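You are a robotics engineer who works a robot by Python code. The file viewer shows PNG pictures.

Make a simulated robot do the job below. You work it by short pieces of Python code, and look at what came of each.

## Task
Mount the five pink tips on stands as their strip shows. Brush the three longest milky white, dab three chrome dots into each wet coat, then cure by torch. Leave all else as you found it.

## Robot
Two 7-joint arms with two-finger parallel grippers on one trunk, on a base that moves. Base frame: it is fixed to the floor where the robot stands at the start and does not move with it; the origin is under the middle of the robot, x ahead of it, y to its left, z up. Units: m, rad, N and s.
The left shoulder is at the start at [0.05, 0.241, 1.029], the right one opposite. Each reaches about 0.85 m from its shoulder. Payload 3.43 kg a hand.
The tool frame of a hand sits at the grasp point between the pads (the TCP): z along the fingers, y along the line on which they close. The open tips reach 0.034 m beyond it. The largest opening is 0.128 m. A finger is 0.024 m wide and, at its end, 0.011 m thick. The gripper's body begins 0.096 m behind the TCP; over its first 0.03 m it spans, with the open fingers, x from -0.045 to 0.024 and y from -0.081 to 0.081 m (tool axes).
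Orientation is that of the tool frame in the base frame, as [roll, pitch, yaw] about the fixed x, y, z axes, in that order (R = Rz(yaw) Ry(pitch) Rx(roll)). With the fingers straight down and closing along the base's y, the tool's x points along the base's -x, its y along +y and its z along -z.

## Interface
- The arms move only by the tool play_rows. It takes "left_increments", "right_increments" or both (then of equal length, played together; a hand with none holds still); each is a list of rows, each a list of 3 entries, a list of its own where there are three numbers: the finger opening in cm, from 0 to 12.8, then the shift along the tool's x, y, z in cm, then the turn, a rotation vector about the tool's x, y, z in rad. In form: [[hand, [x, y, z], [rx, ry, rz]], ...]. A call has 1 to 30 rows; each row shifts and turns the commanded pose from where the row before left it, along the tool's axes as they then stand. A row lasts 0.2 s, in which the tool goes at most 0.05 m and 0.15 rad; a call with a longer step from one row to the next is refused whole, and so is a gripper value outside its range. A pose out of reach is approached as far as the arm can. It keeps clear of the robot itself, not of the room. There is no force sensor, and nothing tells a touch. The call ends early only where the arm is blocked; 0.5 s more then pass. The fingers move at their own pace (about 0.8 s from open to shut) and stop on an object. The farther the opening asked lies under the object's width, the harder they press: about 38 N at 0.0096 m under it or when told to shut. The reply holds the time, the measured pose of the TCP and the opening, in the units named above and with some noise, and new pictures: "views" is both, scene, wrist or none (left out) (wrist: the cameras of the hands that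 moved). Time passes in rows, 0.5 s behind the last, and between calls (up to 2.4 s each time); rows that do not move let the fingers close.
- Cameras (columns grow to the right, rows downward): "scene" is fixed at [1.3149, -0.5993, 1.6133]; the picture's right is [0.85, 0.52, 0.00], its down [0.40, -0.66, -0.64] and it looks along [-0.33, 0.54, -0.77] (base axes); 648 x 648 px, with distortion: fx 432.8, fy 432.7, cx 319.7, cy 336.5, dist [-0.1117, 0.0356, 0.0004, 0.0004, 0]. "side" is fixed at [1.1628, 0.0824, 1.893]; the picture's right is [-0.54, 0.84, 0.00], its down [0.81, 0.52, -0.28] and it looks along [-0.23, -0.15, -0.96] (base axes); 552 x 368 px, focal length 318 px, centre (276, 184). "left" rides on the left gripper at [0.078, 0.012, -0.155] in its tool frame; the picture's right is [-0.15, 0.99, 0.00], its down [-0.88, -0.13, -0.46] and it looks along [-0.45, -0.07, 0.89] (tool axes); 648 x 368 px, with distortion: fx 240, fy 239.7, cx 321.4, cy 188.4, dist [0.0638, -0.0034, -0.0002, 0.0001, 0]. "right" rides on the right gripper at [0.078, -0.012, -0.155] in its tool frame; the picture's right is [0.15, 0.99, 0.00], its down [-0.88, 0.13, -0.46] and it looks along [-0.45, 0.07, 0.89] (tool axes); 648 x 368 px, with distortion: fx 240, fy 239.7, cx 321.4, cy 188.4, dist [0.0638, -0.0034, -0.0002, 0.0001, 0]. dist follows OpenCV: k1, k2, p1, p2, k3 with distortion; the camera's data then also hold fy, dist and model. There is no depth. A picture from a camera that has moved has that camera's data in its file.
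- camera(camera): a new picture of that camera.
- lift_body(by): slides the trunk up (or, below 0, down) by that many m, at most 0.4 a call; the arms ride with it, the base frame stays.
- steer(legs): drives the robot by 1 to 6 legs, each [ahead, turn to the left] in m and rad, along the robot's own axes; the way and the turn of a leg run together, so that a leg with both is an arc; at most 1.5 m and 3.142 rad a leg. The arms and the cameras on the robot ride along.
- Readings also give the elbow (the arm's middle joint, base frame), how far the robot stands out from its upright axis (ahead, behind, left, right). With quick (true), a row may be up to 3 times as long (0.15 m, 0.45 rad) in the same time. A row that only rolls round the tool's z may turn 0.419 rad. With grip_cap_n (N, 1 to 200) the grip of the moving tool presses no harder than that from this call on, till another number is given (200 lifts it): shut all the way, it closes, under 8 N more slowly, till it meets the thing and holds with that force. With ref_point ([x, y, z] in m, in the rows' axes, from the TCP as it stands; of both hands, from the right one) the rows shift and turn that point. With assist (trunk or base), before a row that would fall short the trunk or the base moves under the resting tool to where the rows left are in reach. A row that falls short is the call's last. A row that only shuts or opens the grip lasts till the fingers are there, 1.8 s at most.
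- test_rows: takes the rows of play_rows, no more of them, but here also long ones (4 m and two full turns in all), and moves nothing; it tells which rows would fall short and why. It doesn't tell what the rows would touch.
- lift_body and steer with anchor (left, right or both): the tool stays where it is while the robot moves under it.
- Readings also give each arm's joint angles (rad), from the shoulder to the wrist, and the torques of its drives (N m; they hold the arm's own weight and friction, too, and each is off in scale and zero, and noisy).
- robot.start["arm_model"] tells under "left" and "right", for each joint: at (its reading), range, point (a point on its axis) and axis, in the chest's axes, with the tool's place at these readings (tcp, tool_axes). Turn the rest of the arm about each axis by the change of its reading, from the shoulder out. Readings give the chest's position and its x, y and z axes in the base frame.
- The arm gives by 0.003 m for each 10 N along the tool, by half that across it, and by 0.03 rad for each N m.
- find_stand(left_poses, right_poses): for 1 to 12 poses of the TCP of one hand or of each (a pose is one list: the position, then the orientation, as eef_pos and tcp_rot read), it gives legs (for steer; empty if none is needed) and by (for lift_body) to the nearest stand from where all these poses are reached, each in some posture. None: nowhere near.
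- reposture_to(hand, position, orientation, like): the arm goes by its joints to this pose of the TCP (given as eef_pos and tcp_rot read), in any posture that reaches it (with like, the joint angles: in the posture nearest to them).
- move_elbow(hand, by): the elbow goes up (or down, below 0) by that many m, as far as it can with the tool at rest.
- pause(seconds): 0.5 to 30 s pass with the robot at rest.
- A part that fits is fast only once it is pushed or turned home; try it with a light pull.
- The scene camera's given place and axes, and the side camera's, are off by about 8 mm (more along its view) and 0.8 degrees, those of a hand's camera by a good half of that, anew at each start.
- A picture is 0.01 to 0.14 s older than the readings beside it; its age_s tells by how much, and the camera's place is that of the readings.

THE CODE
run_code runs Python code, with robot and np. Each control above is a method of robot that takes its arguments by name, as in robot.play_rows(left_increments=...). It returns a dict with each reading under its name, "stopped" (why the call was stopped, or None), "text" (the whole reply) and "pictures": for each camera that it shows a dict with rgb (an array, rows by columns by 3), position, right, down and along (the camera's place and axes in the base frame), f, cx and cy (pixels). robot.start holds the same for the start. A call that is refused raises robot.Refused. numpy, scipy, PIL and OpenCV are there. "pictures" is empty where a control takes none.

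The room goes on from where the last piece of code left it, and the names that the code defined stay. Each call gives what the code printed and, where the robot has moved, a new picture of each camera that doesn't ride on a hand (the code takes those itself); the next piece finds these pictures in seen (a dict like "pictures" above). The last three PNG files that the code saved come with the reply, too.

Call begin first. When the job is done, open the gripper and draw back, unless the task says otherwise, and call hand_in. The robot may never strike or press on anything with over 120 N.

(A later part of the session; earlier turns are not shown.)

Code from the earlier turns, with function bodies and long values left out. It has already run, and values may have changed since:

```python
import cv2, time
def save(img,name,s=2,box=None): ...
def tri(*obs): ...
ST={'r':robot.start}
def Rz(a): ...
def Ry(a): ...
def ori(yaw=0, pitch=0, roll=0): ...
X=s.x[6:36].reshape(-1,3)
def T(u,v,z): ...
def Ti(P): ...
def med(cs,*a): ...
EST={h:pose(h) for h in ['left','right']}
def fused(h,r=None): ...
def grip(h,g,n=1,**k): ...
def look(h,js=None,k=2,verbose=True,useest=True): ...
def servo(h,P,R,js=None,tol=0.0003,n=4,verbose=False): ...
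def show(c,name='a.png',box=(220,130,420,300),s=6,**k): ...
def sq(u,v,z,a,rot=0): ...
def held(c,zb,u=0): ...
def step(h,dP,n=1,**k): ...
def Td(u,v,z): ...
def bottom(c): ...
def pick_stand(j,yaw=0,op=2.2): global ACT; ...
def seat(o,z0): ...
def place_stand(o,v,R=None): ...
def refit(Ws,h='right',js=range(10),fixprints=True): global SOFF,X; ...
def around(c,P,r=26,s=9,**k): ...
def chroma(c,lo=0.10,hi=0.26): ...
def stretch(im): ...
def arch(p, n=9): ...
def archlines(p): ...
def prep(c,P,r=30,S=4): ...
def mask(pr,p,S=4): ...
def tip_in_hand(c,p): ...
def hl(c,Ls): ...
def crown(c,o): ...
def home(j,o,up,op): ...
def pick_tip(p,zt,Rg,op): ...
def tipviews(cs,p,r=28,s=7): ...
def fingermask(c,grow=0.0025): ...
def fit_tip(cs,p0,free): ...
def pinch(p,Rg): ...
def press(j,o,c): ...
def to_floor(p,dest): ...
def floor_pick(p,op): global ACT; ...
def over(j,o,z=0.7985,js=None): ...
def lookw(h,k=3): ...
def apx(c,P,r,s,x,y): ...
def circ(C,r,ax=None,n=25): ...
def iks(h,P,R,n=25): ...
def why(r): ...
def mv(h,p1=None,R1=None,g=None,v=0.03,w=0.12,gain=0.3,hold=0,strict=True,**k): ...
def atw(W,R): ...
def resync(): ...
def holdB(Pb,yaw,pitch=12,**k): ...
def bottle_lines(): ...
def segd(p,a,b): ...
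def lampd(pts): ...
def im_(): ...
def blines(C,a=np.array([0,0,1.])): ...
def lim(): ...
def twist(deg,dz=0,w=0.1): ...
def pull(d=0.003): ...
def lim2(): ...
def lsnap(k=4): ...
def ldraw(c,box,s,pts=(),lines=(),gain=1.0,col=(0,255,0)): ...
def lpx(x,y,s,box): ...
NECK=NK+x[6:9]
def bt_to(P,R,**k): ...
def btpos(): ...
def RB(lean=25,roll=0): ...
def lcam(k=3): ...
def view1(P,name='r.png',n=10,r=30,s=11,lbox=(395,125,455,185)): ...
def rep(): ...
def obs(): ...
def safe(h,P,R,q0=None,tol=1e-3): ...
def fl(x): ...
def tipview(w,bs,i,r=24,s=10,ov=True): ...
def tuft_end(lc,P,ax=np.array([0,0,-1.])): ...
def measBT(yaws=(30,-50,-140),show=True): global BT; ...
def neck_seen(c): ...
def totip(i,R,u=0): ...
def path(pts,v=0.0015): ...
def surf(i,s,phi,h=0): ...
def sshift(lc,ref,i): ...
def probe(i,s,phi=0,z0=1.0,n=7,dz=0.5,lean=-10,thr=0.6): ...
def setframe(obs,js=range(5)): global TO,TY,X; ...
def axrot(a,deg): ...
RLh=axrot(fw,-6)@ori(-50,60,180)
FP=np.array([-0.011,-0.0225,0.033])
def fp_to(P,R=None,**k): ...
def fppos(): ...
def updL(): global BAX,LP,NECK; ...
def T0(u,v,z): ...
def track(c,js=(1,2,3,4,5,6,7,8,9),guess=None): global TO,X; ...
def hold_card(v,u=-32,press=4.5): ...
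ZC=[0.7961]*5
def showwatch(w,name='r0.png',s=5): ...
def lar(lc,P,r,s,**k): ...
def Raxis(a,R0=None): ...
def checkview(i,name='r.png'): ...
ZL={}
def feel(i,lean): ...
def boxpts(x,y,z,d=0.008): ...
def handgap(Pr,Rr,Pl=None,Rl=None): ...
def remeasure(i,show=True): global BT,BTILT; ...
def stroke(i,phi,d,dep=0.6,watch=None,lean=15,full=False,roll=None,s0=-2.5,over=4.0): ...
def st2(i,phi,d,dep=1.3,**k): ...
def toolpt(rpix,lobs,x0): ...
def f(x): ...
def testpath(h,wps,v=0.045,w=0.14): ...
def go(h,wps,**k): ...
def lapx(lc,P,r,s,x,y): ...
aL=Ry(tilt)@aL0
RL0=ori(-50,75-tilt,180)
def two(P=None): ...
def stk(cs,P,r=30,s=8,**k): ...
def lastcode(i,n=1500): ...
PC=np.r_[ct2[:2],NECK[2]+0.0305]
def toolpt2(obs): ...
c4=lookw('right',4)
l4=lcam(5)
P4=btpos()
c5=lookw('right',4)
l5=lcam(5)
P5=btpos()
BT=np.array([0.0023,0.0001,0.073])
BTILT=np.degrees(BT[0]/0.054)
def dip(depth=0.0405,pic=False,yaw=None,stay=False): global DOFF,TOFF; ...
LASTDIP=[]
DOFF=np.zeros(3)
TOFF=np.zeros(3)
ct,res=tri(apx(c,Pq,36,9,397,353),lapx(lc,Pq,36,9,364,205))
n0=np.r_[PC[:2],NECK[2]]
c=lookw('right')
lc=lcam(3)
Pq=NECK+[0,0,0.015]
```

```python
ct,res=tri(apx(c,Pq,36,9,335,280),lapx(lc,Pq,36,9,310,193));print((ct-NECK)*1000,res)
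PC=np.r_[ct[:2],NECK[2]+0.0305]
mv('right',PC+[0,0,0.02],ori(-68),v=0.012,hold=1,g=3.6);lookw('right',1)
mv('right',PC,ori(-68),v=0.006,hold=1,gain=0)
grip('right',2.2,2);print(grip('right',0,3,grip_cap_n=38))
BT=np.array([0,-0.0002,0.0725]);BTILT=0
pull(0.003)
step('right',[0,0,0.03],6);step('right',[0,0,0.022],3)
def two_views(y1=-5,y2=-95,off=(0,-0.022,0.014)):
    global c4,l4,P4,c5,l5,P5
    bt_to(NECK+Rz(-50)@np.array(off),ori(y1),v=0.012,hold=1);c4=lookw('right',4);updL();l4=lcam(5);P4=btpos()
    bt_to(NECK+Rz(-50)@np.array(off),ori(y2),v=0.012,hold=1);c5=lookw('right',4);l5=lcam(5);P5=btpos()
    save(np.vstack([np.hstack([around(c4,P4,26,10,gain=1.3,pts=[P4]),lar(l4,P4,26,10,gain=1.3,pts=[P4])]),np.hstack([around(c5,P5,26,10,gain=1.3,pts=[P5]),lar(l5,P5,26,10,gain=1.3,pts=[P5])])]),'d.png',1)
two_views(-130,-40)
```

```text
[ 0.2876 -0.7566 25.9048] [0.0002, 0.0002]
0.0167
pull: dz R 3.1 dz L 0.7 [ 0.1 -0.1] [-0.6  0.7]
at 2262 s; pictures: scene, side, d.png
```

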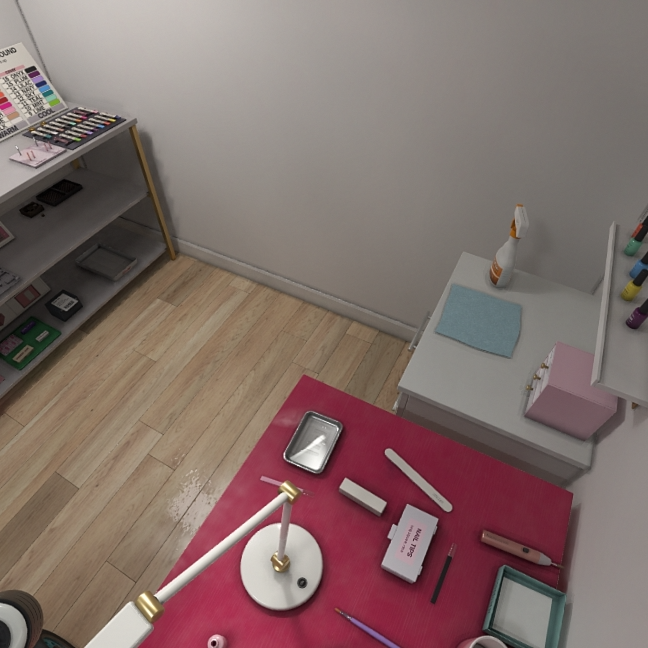

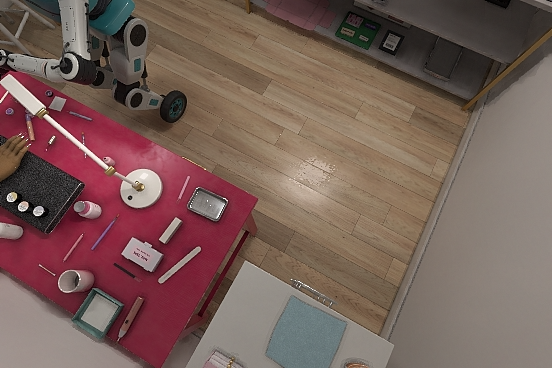

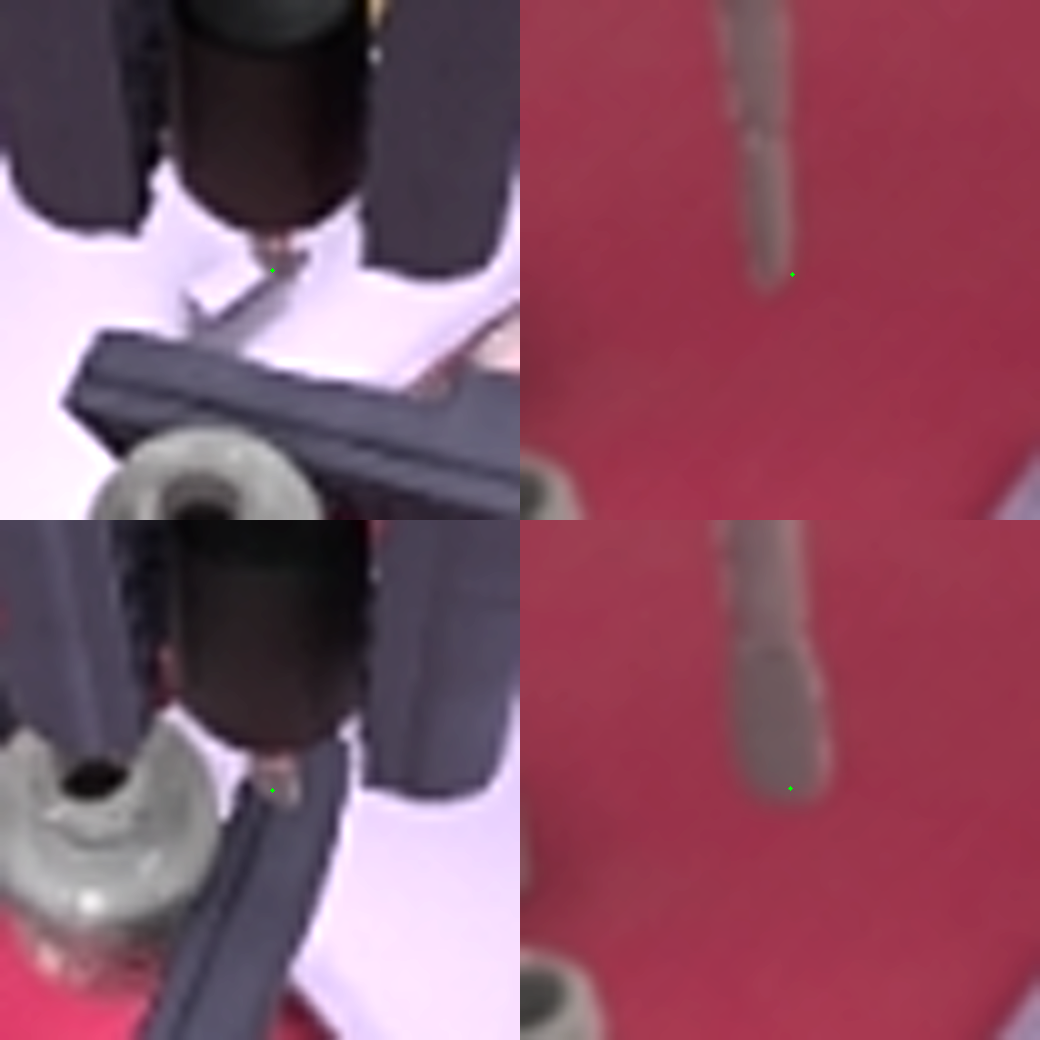

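```python
BT=np.array([0.0006,0.0,0.0731]);BTILT=0.5
go('right',[(btpos()+[0,0,0.015]-ori(-40)@BT,ori(-40)),((1.25,-1.40,1.02),ori(0))],v=0.025)
print(np.degrees(np.arccos((RLh@aL)[2])))
go('left',[([1.15,-1.25,0.89],RL0),(T(-36,58,0.83)-RLh@FP,RLh),(T(-30,58,0.785)-RLh@FP,RLh)],v=0.018,w=0.06,hold=1);updL()
bt_to(surf(0,40,0,45),RB(10),v=0.02,hold=1)
c=lookw('right');track(c,(1,2,3,4,5,6,7,8,9))
hold_card(58,u=-28,press=5.0)
c=lookw('right');track(c,(1,2,3,4,5,6,7,8,9))
save(np.hstack([around(c,surf(0,-15,0),60,5,pts=list(X)),lar(lcam(3),surf(0,0,0),60,5,gain=1.25,pts=list(X))]),'d.png',1)
```

```text
13.83685059604173
frame shift (u,v) mm [1.8 2.2 0. ] turn 1.74 res [1.7 0.2 0.2 0.2 0.9 0.9]
frame shift (u,v) mm [1.8 2.2 0. ] turn 1.74 res [1.7 0.2 0.2 0.2 0.9 0.9]
hold [-26.6761  59.071    0.7592] [7.02, -1.48, 0.99, 0.85, 0.77, 0.05, 0.25]
frame shift (u,v) mm [2.4 2.3 0. ] turn 1.7 res [1.2 0.1 0.2 0.2 1.1]
frame shift (u,v) mm [2.4 2.3 0. ] turn 1.71 res [1.2 0.1 0.2 0.2 1.1]
at 2275 s; pictures: scene, side, d.png
```

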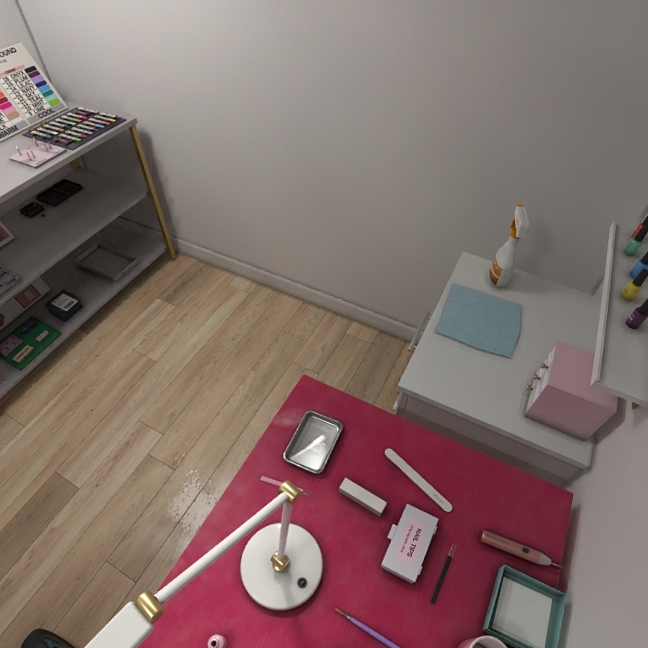

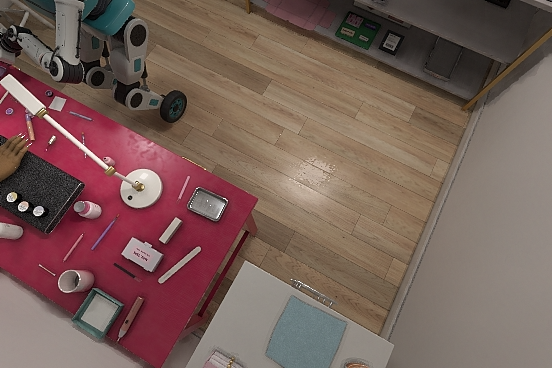

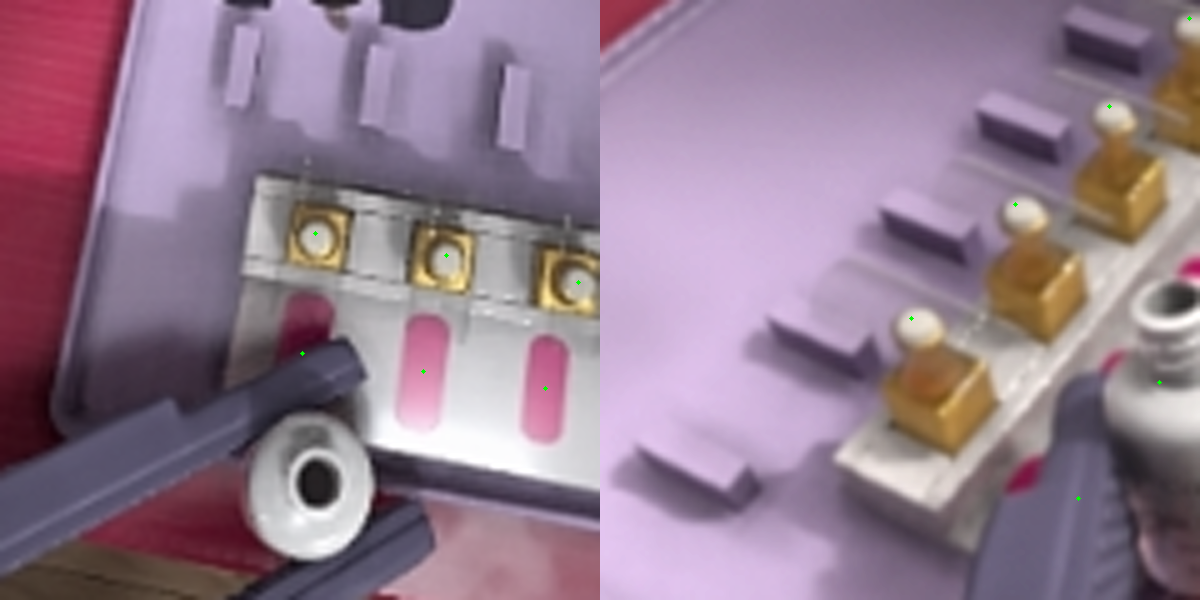

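```python
bt_to(surf(0,25,0,25),RB(0),v=0.015,hold=1)
c=lookw('right');track(c,(2,3,4,6,7,8,9));PR=[2,3,4,7,8,9]
DOFF=np.zeros(3);TOFF=np.zeros(3)
dip(pic=True)
feel(0,15)
save(LASTDIP[0],'e.png',1.5)
```

```text
frame shift (u,v) mm [2.4 2.7 0. ] turn 2.2 res [0.3 0.3 0.7 0.2]
frame shift (u,v) mm [2.5 2.6 0. ] turn 2.11 res [0.3 0.4 0.7 0.4 0.3]
dip: neck off [ 0.1 -1.1] entry 0 (0, 0) seat 3 [-0.   1.2  0. ] depth -40.6 t 2288.6
feel 0 15 [(-0.4, -0.63, 13.46), (-1.1, -0.48, 13.42), (-1.8, -0.61, 12.09), (-2.5, -0.79, 12.1)] 0.7950066660156686
at 2298 s; pictures: scene, side, d.png, e.png
```

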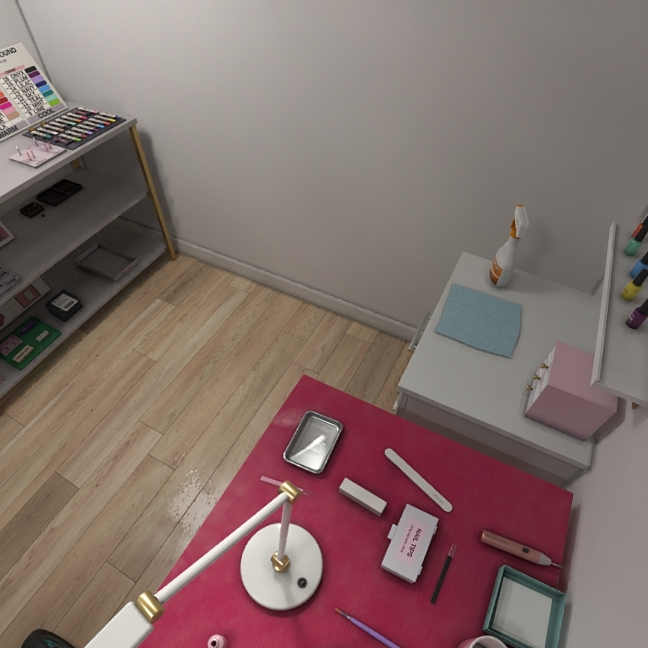

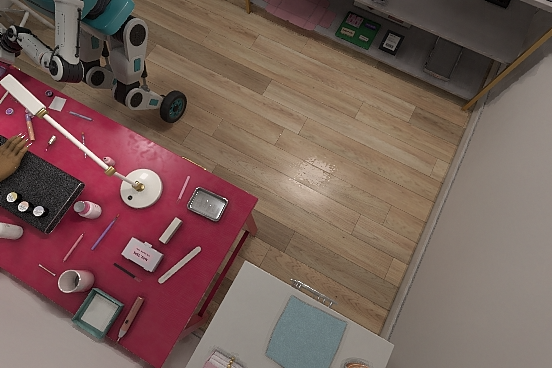

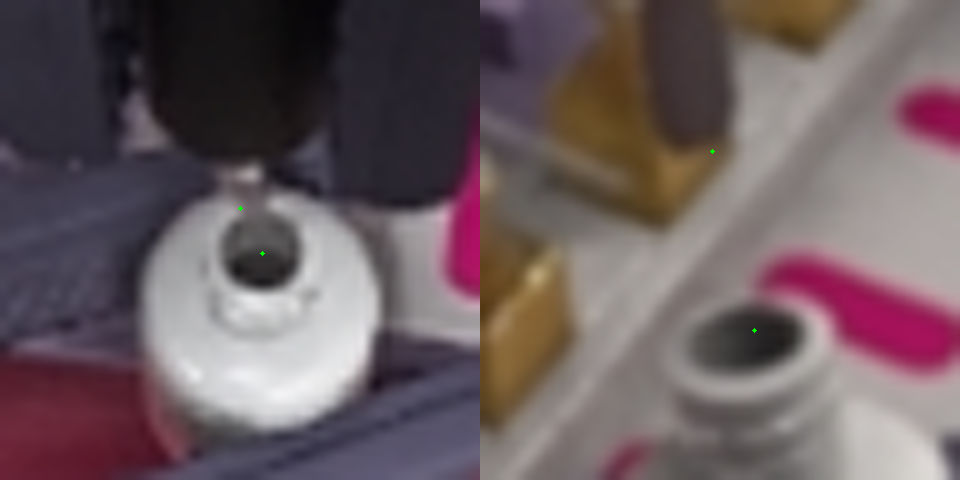

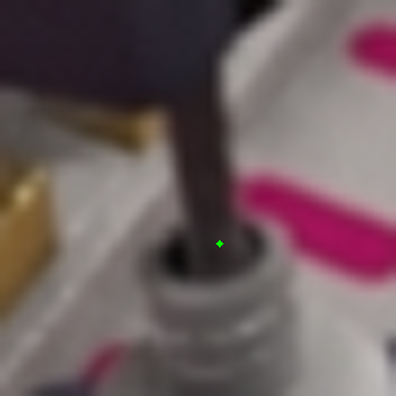

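```python
ZL[(0,15)]=0.7952
w=[]
st2(0,11,1,dep=1.1,watch=w);st2(0,-11,1,dep=1.1);st2(0,-11,-1,dep=1.0);st2(0,11,-1,dep=1.0,watch=w)
showwatch(w,'r0.png',s=4)
checkview(0);
```

```text
stroke 0 11 1 [ 1.  -1.7  0.5] [2, 3, 9] [13.54  6.36]
    [ 9.2461 63.0924  0.7939] [ 8.0998 63.8576  0.7941] [13.12  5.83]
    [19.7461 63.0924  0.7931] [19.6533 63.4786  0.7929] [13.92  6.21]
stroke 0 -11 1 [-0.2  0.1 -1. ] [2, 3, 7] [13.15  6.68]
stroke 0 -11 -1 [-0.9  0.9 -1. ] [2, 3, 7, 8, 9] [11.59  6.4 ]
stroke 0 11 -1 [ 1.2 -0.6  0.9] [2, 3, 7, 8] [11.57  6.34]
    [-4.7539 63.1482  0.794 ] [-4.0941 63.2198  0.7936] [11.35  6.34]
    [-15.2539  63.1482   0.7932] [-15.4082  62.7336   0.7931] [11.63  6.48]
frame shift (u,v) mm [2.3 1.3 0. ] turn 1.85 res [0.8 0.3 0.3 0.5 0.9 0.2 0.1]
frame shift (u,v) mm [2.4 1.4 0. ] turn 1.94 res [0.7 0.3 0.2 0.5 0.9]
at 2335 s; pictures: scene, side, r0.png, r.png
```

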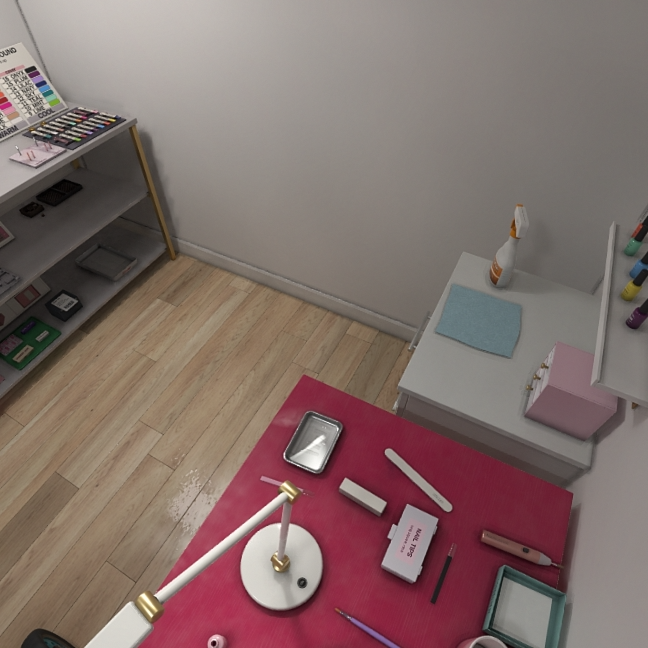

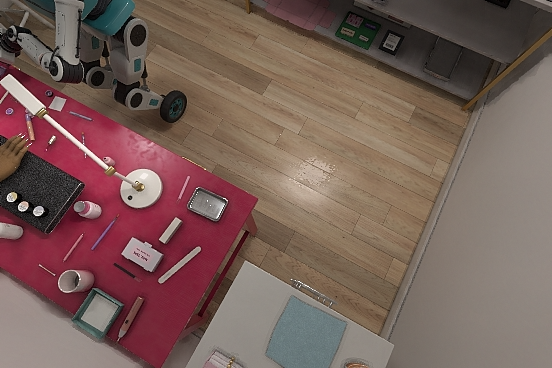

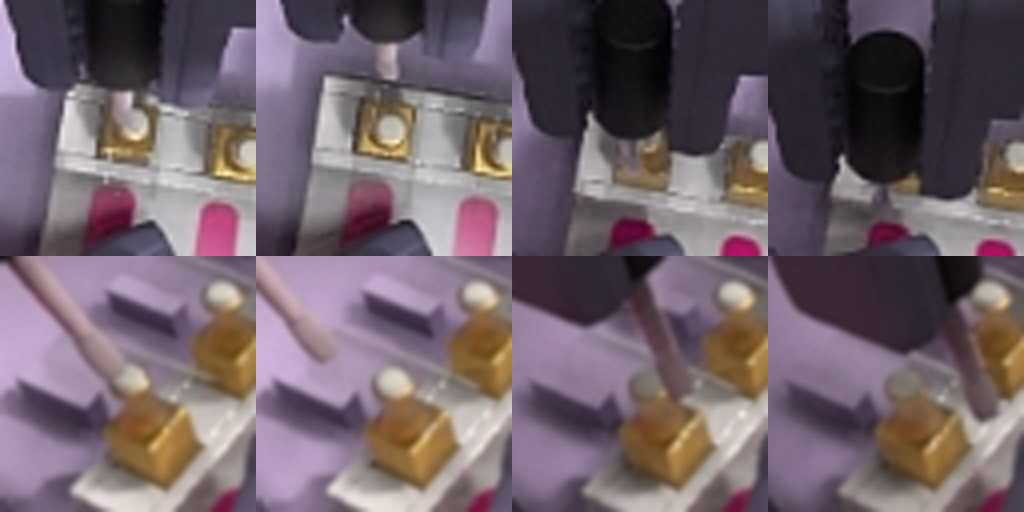

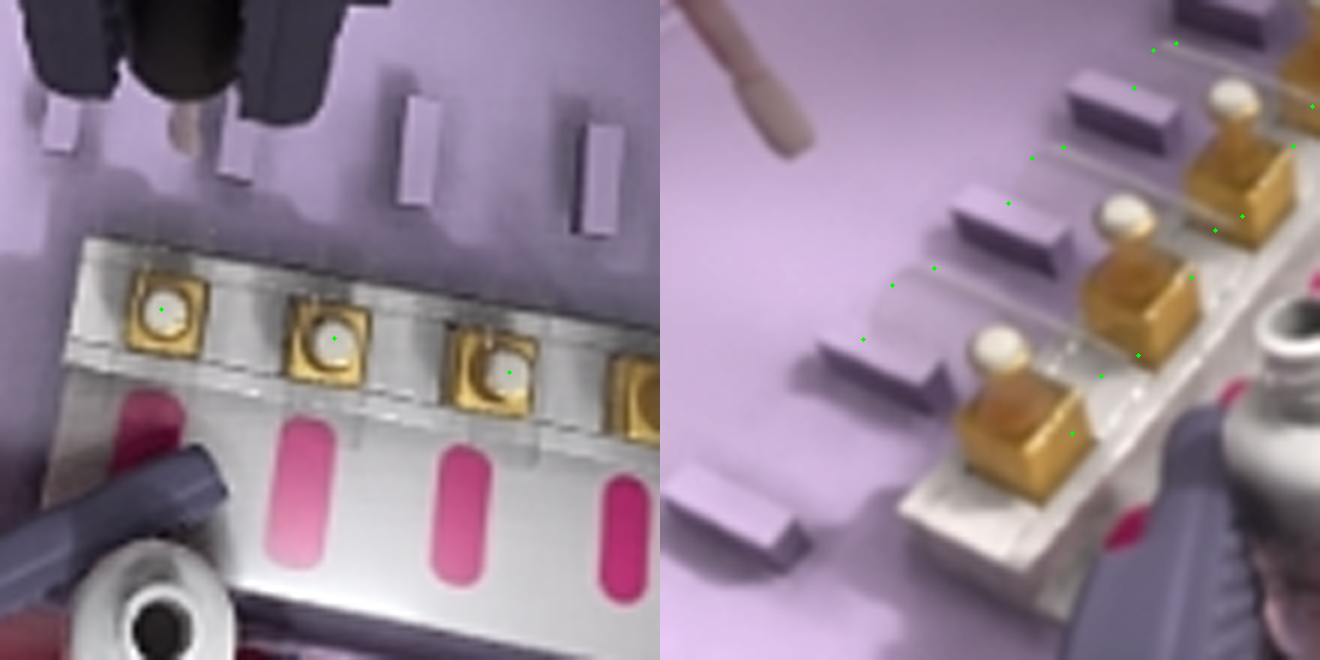

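```python
dip()
w=[]
st2(0,30,1,dep=1.2,watch=w);st2(0,-30,1,dep=1.2);st2(0,-30,-1,dep=1.1,watch=w);st2(0,30,-1,dep=1.2)
showwatch(w,'r0.png',s=4)
checkview(0);
remeasure(0)
```

```text
Traceback (most recent call last):
  File "code224", line 1, in <module>
    dip()
    ~~~^^
  File "code217", line 17, in dip
    step('right',a*0.012,2);raise RuntimeError('tuft did not enter')
                            ^^^^^^^^^^^^^^^^^^^^^^^^^^^^^^^^^^^^^^^^
RuntimeError: tuft did not enter
at 2351 s; pictures: scene, side
```

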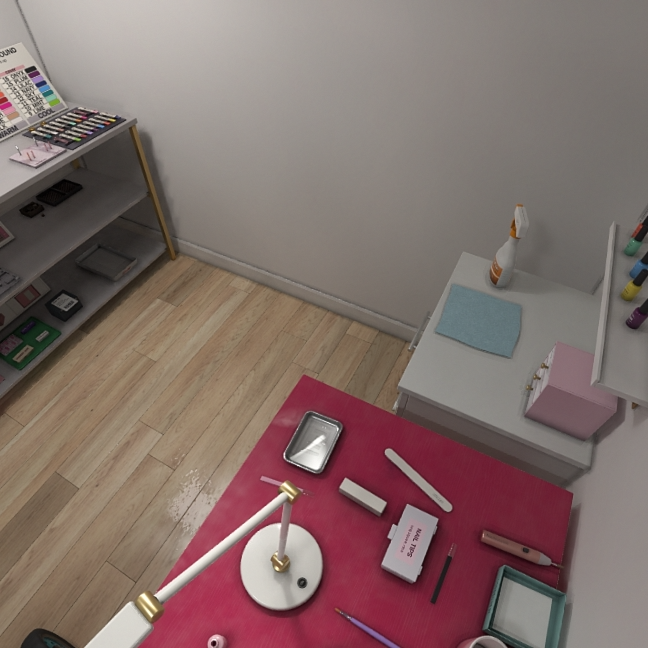

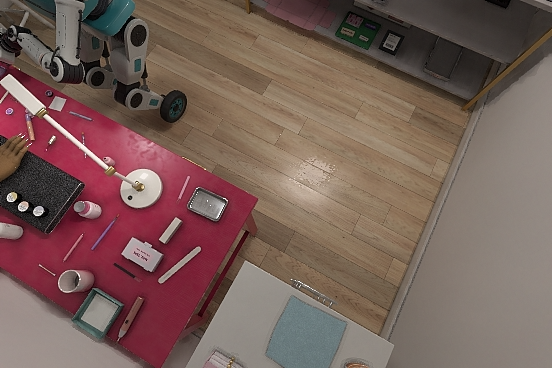

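```python
c=lookw('right',3);updL();lc=lcam(4);n=neck_seen(c);Pq=NECK+BAX*0.006
print((n-NECK)*1000,(btpos()-NECK)*1000,ST['r']['right_opening'])
save(np.hstack([around(c,NECK,26,12,pts=[n,btpos()],gain=1.2),lar(lc,Pq,26,12,pts=[btpos(),n],gain=1.2)]),'d.png',1)
```

```text
[-0.9  0.9  0. ] [ 2.8807 -0.8202  7.4264] 0.0163
at 2352 s; pictures: scene, side, d.png
```

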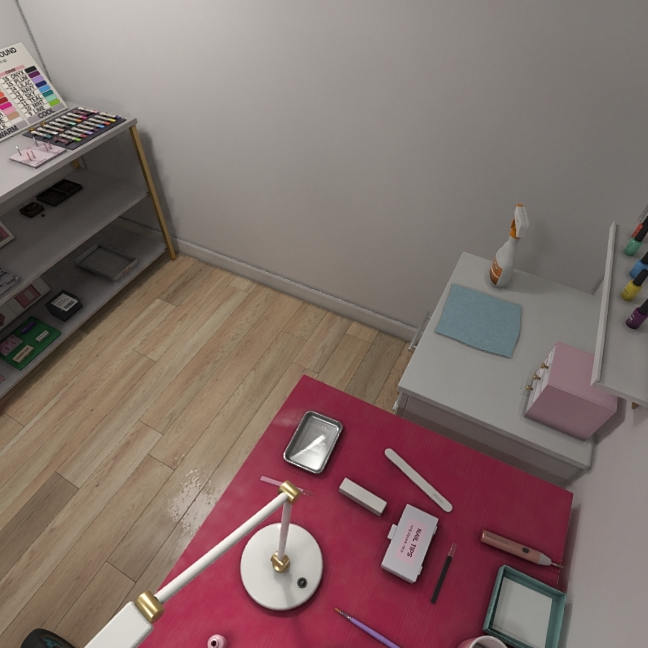

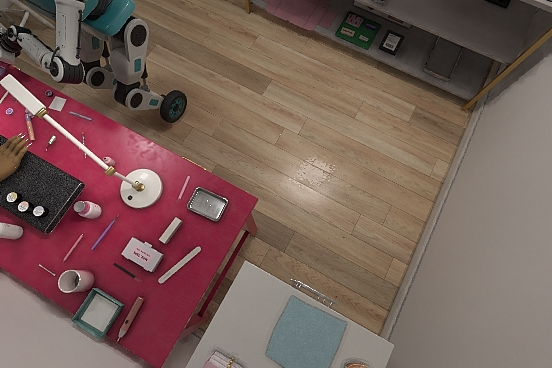

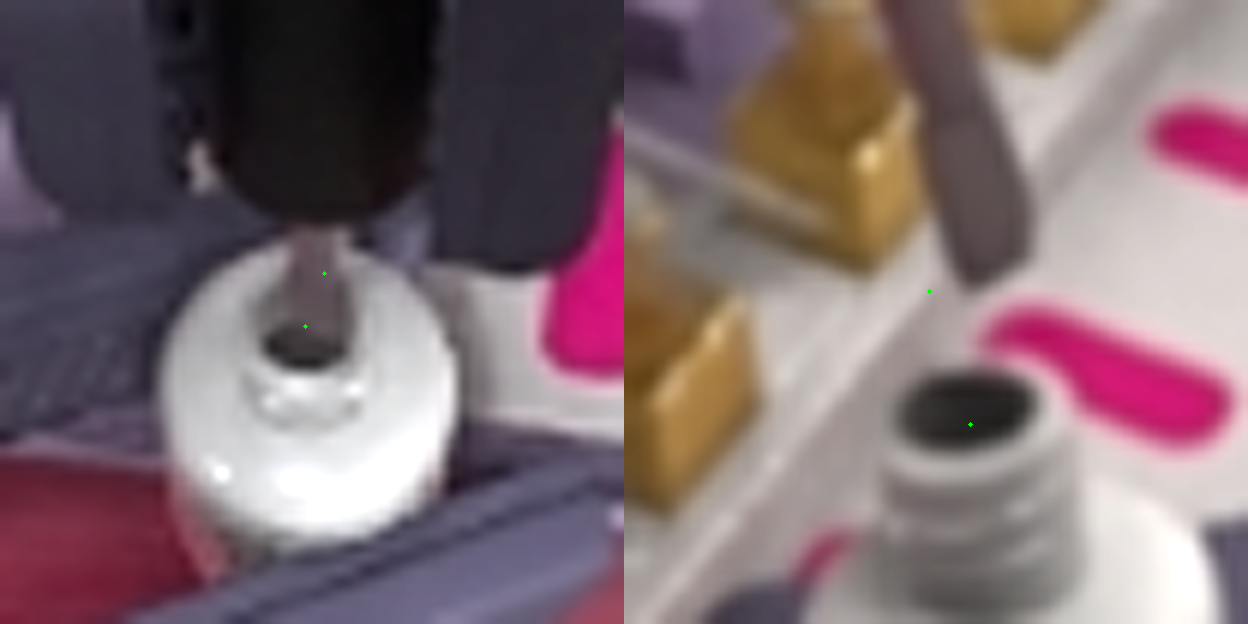

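```python
bt_to(NECK+BAX*0.022,EST['right'][1],v=0.01)
BT=np.array([0.0045,0,0.073]);remeasure(0)
```

```text
BT [0.0045 0.     0.073 ] -> [ 0.0052 -0.0008  0.073 ]
at 2355 s; pictures: scene, side, d.png
```

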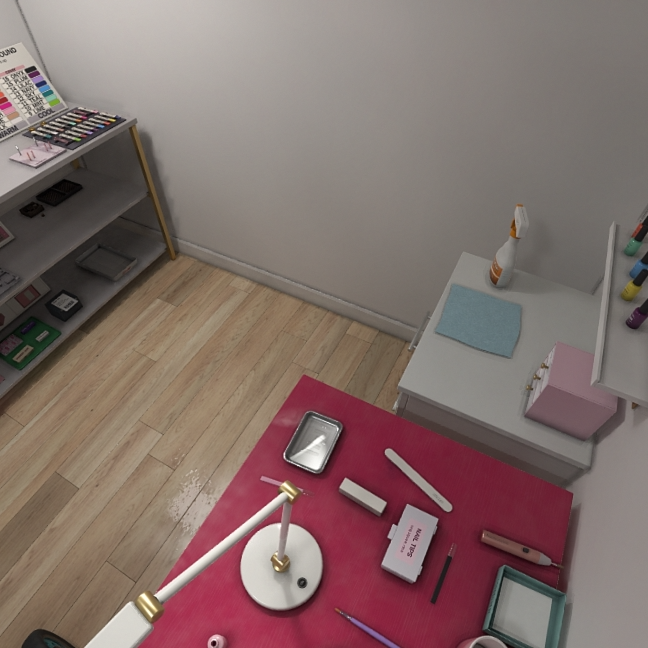

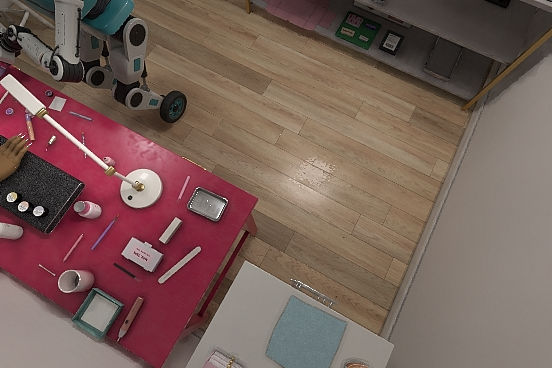

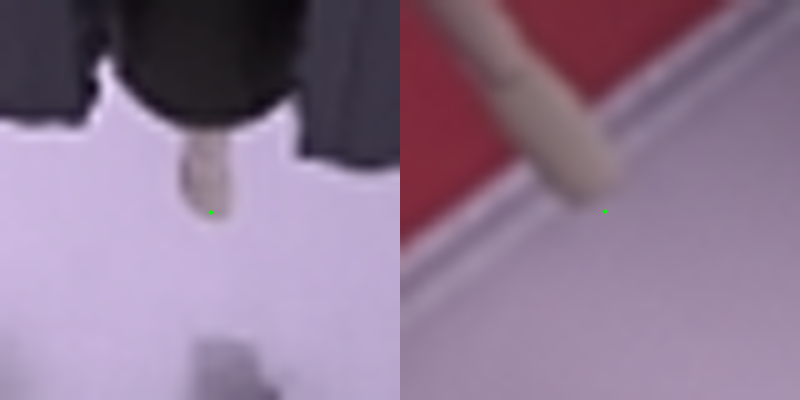

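```python
BT=np.array([0.005,-0.0003,0.0728]);BTILT=5.0;TOFF=np.zeros(3)
def st2(i,phi,d,dep=1.3,**k):
    lean=8 if d>0 else 0;ZC[i]=ZL[(i,15)]-(0.0002 if d<0 else 0)
    if d<0 and phi>0: k['roll']=0;dep-=0.7*phi/40
    stroke(i,phi,d,lean=lean,dep=dep,**k)
dip()
w=[]
st2(0,30,1,dep=1.0,watch=w);st2(0,-30,-1,dep=1.0,watch=w);st2(0,-30,1,dep=1.0);st2(0,30,-1,dep=1.1)
showwatch(w,'r0.png',s=4)
checkview(0);
remeasure(0)
```

```text
dip: neck off [-0.1  0.5] entry 0 (0, 0) seat 0 [0.  0.8 0. ] depth -37.8 t 2363.0
stroke 0 30 1 [-0.2  0.5  1.2] [2, 3, 4, 7, 8, 9] [12.42  6.1 ]
    [ 9.2461 65.9381  0.793 ] [10.0747 64.9297  0.7934] [12.13  5.49]
    [19.7461 65.9381  0.7921] [20.5879 65.1863  0.7927] [13.3   6.35]
stroke 0 -30 -1 [0.6 0.3 0.8] [2, 3, 7, 8, 9] [10.3   6.53]
    [-4.7539 56.7961  0.7928] [-4.6498 56.2506  0.7937] [8.91 5.08]
    [-15.2539  56.7961   0.7919] [-15.1429  55.6085   0.7918] [9.21 6.11]
stroke 0 -30 1 [-0.3 -0.7 -0.3] [2, 3, 9] [11.24  6.47]
stroke 0 30 -1 [ 0.1 -0.9  0.5] [2, 3, 7, 8] [11.13  6.48]
frame shift (u,v) mm [2.4 1.  0. ] turn 1.81 res [1.  0.2 0.2 0.5 0.9]
frame shift (u,v) mm [2.4 1.  0. ] turn 1.82 res [1.  0.2 0.2 0.5 0.9]
BT [ 0.005  -0.0003  0.0728] -> [ 0.0052 -0.0007  0.0728]
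at 2407 s; pictures: scene, side, r0.png, r.png, d.png
```

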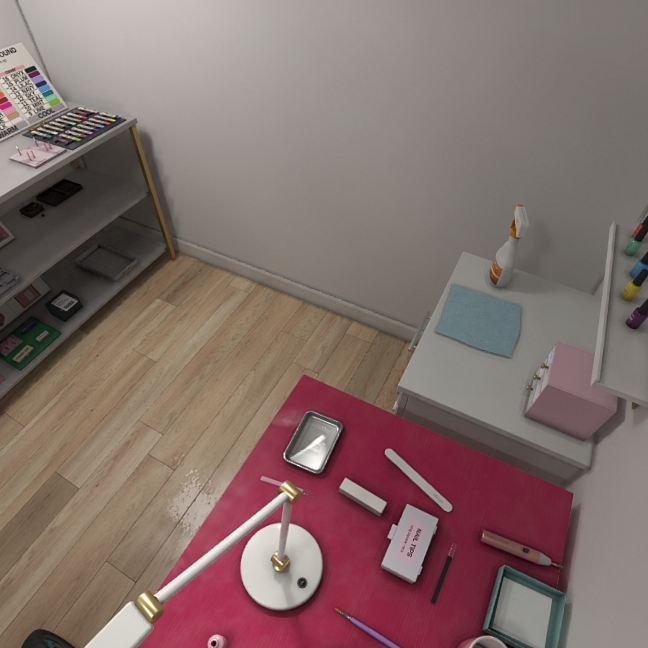

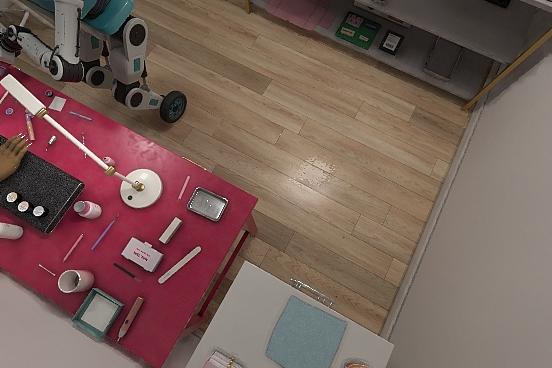

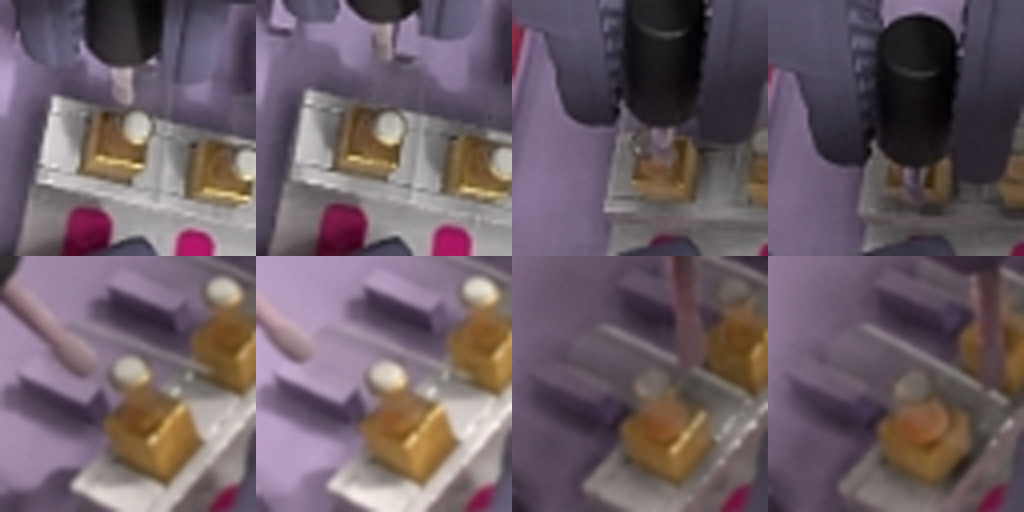

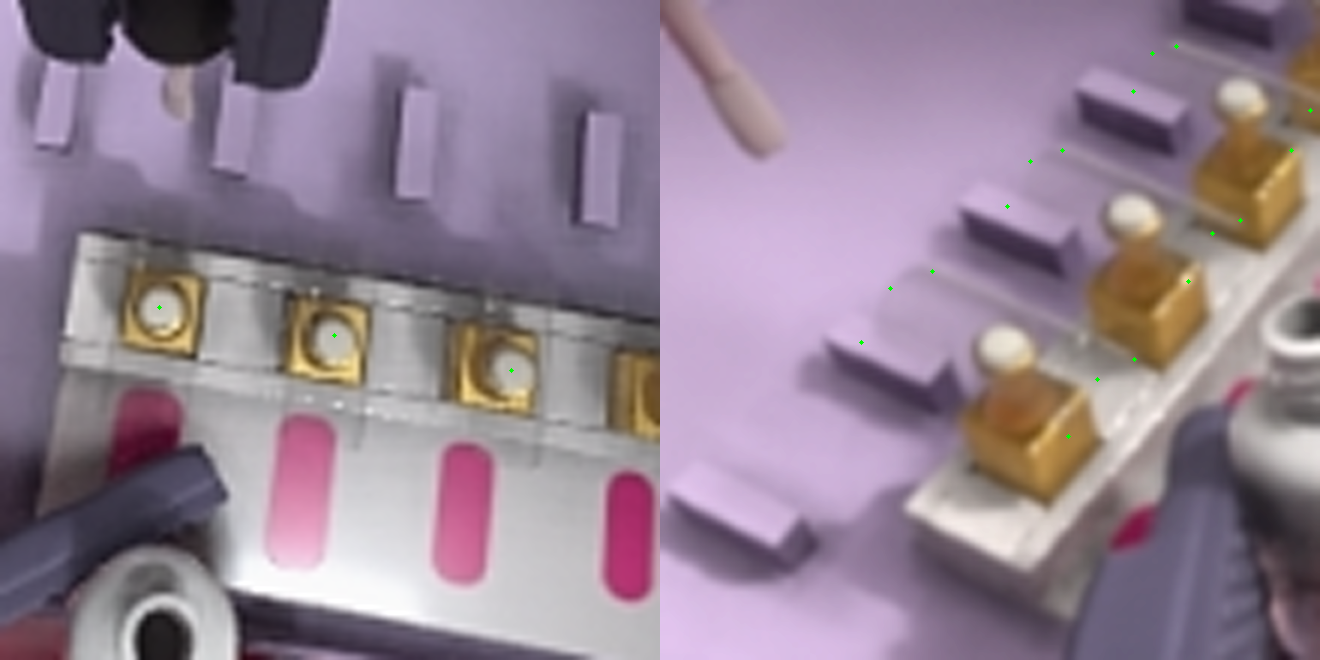

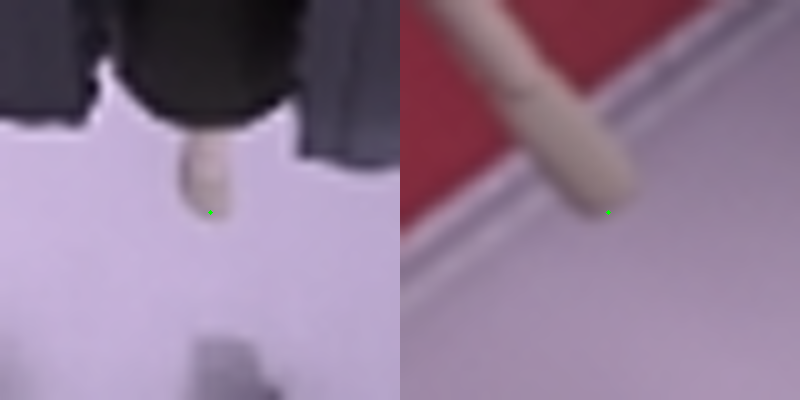

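```python
def rem(i):
    global BT
    remeasure(i,False);BT[1]+=0.0004
BT[1]=-0.0003
bt_to(surf(1,40,0,40),RB(10),v=0.015)
hold_card(28,u=-27,press=5.5)
bt_to(surf(1,25,0,25),RB(0),v=0.015,hold=1)
c=lookw('right');track(c,(3,4,5,6,7,8,9));PR=[3,4,5,7,8,9]
dip()
feel(1,8);ZL[(1,15)]=ZL[(1,8)]+0.0002
w=[]
st2(1,11,1,dep=1.0,watch=w);st2(1,-11,-1,dep=0.9,watch=w);st2(1,-11,1,dep=1.0);st2(1,11,-1,dep=0.9)
showwatch(w,'r0.png',s=4)
checkview(1);rem(1)
```

```text
hold [-25.8472  28.2588   0.76  ] [7.2, -2.23, 0.87, 0.94, 0.8, 0.15, 0.27]
frame shift (u,v) mm [2.3 1.6 0. ] turn 2.04 res [0.5 0.4 0.5 0.8 0.2]
frame shift (u,v) mm [2.2 1.6 0. ] turn 2.01 res [0.5 0.5 0.5 0.7 0.2 0.2]
dip: neck off [-0.3  0.1] entry 0 (0, 0) seat 0 [0.  0.8 0. ] depth -36.7 t 2421.8
feel 1 8 [(-0.4, -0.06, 12.8), (-1.1, -0.89, 12.46), (-1.8, -0.5, 12.52)] 0.7953011862843886
stroke 1 11 1 [-0.2  0.2 -0.3] [3, 5, 7, 8, 9] [12.12  6.38]
    [ 9.0671 32.6607  0.7943] [ 8.6362 32.0214  0.7955] [12.44  6.59]
    [18.0671 32.6607  0.7936] [18.0753 32.5503  0.7945] [12.59  6.14]
stroke 1 -11 -1 [ 1.  -0.4  0.7] [3, 5, 7, 8, 9] [10.64  6.34]
    [-4.9329 29.4909  0.7942] [-5.2953 29.7355  0.7937] [9.72 5.64]
    [-13.9329  29.4909   0.7935] [-14.2507  30.0907   0.7924] [9.54 5.61]
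stroke 1 -11 1 [-0.8  0.8 -0.1] [3, 7, 9] [11.8  6.5]
stroke 1 11 -1 [-0.7 -0.  -0.2] [3, 5, 7, 8, 9] [10.75  6.48]
frame shift (u,v) mm [2.3 0.4 0. ] turn 2.18 res [0.7 0.2 0.2 0.4 0.3 0.5]
frame shift (u,v) mm [2.3 0.3 0. ] turn 2.38 res [0.7 0.3 0.6 0.4 0.3]
BT [ 0.0052 -0.0003  0.0728] -> [ 0.0052 -0.0007  0.0728]
at 2469 s; pictures: scene, side, r0.png, r.png
```

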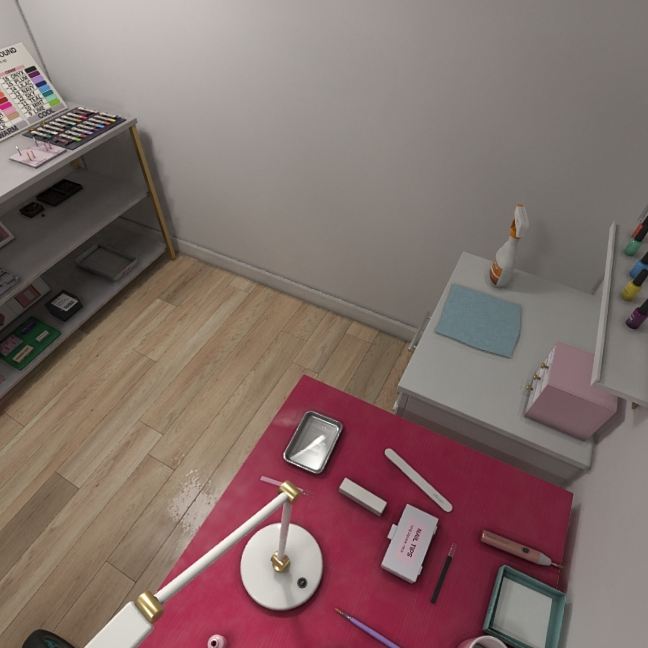

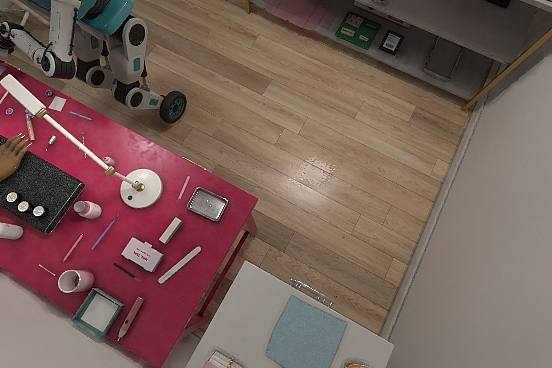

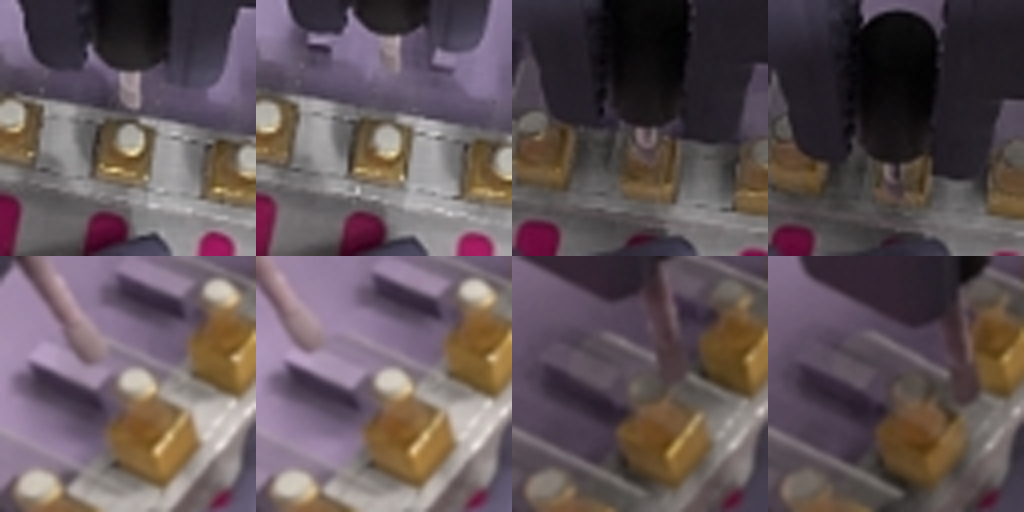

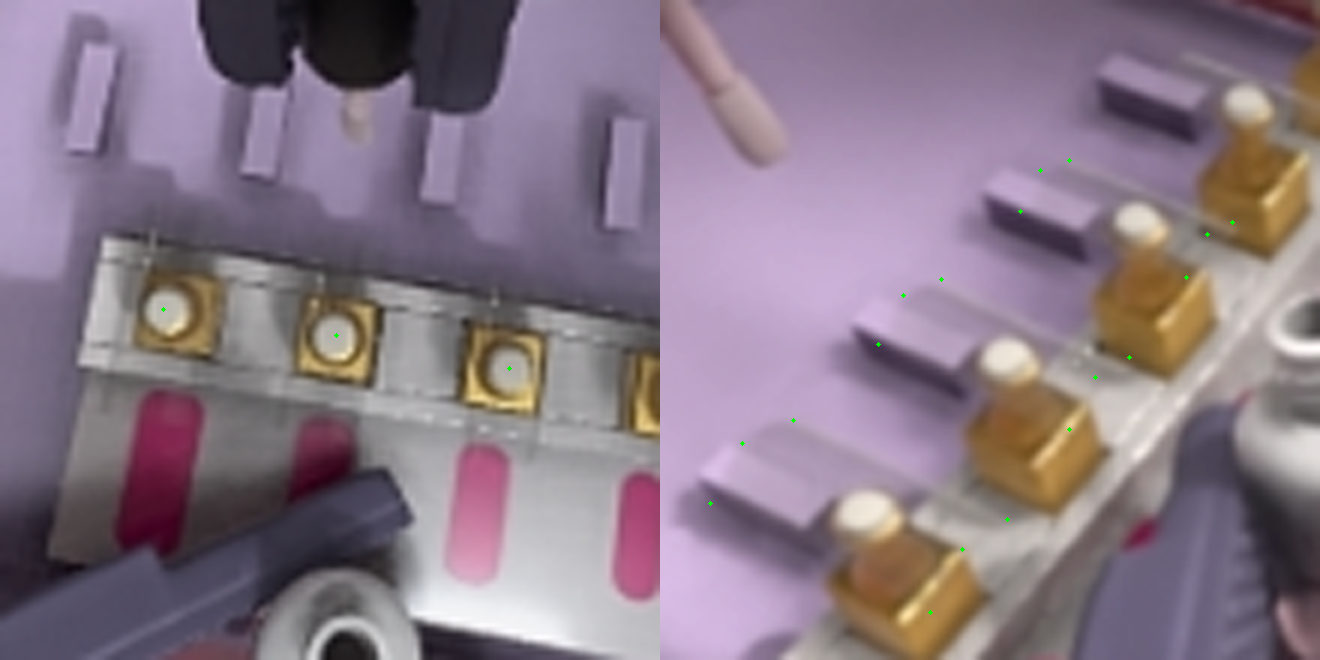

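```python
ZL[(1,15)]=0.7950
dip()
w=[]
st2(1,11,1,dep=1.3,watch=w);st2(1,-30,-1,dep=0.8,watch=w);st2(1,30,1,dep=1.2,watch=w);st2(1,30,-1,dep=1.0);st2(1,-30,1,dep=1.2,watch=w)
showwatch(w,'r0.png',s=3)
checkview(1);rem(1)
```

```text
dip: neck off [ 0.3 -1.3] entry 2 (0, 1) seat 0 [-0.   0.8  0. ] depth -36.7 t 2479.9
stroke 1 11 1 [1.3 0.1 1.2] [3, 5, 7, 8, 9] [12.42  6.39]
    [ 9.0671 32.6035  0.7936] [ 8.6712 31.9005  0.7941] [11.52  5.71]
    [18.0671 32.6035  0.7928] [18.1035 32.1176  0.7927] [12.12  6.32]
stroke 1 -30 -1 [ 0.6 -2.1  0.3] [3, 7, 8, 9] [10.4   6.35]
    [-4.9329 26.8572  0.7929] [-4.4717 26.9881  0.794 ] [7.93 4.81]
    [-13.9329  26.8572   0.7921] [-13.8587  27.5029   0.7922] [8.61 5.55]
stroke 1 30 1 [-0.3  1.  -1.2] [3, 4, 5, 7, 8] [12.78  6.81]
    [ 9.0671 35.1135  0.7927] [ 8.2141 35.6897  0.7936] [11.72  5.85]
    [18.0671 35.1135  0.792 ] [18.3362 34.804   0.7926] [12.47  6.29]
stroke 1 30 -1 [-1.1 -0.3  1.3] [3, 7, 8, 9] [11.18  6.45]
stroke 1 -30 1 [ 0.3 -1.  -0.4] [3] [10.95  6.95]
    [ 9.0671 27.0572  0.7927] [ 9.0505 27.7359  0.7932] [10.4   5.89]
    [18.0671 27.0572  0.792 ] [17.4025 27.4735  0.7921] [10.26  5.73]
frame shift (u,v) mm [2.  0.7 0. ] turn 2.3 res [0.9 0.2 0.2 0.3 0.7 0.2]
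frame shift (u,v) mm [2.  0.7 0. ] turn 2.29 res [0.9 0.2 0.2 0.3 0.7 0.2]
BT [ 0.0052 -0.0003  0.0728] -> [ 0.0086 -0.0005  0.0728]
at 2533 s; pictures: scene, side, r0.png, r.png
```

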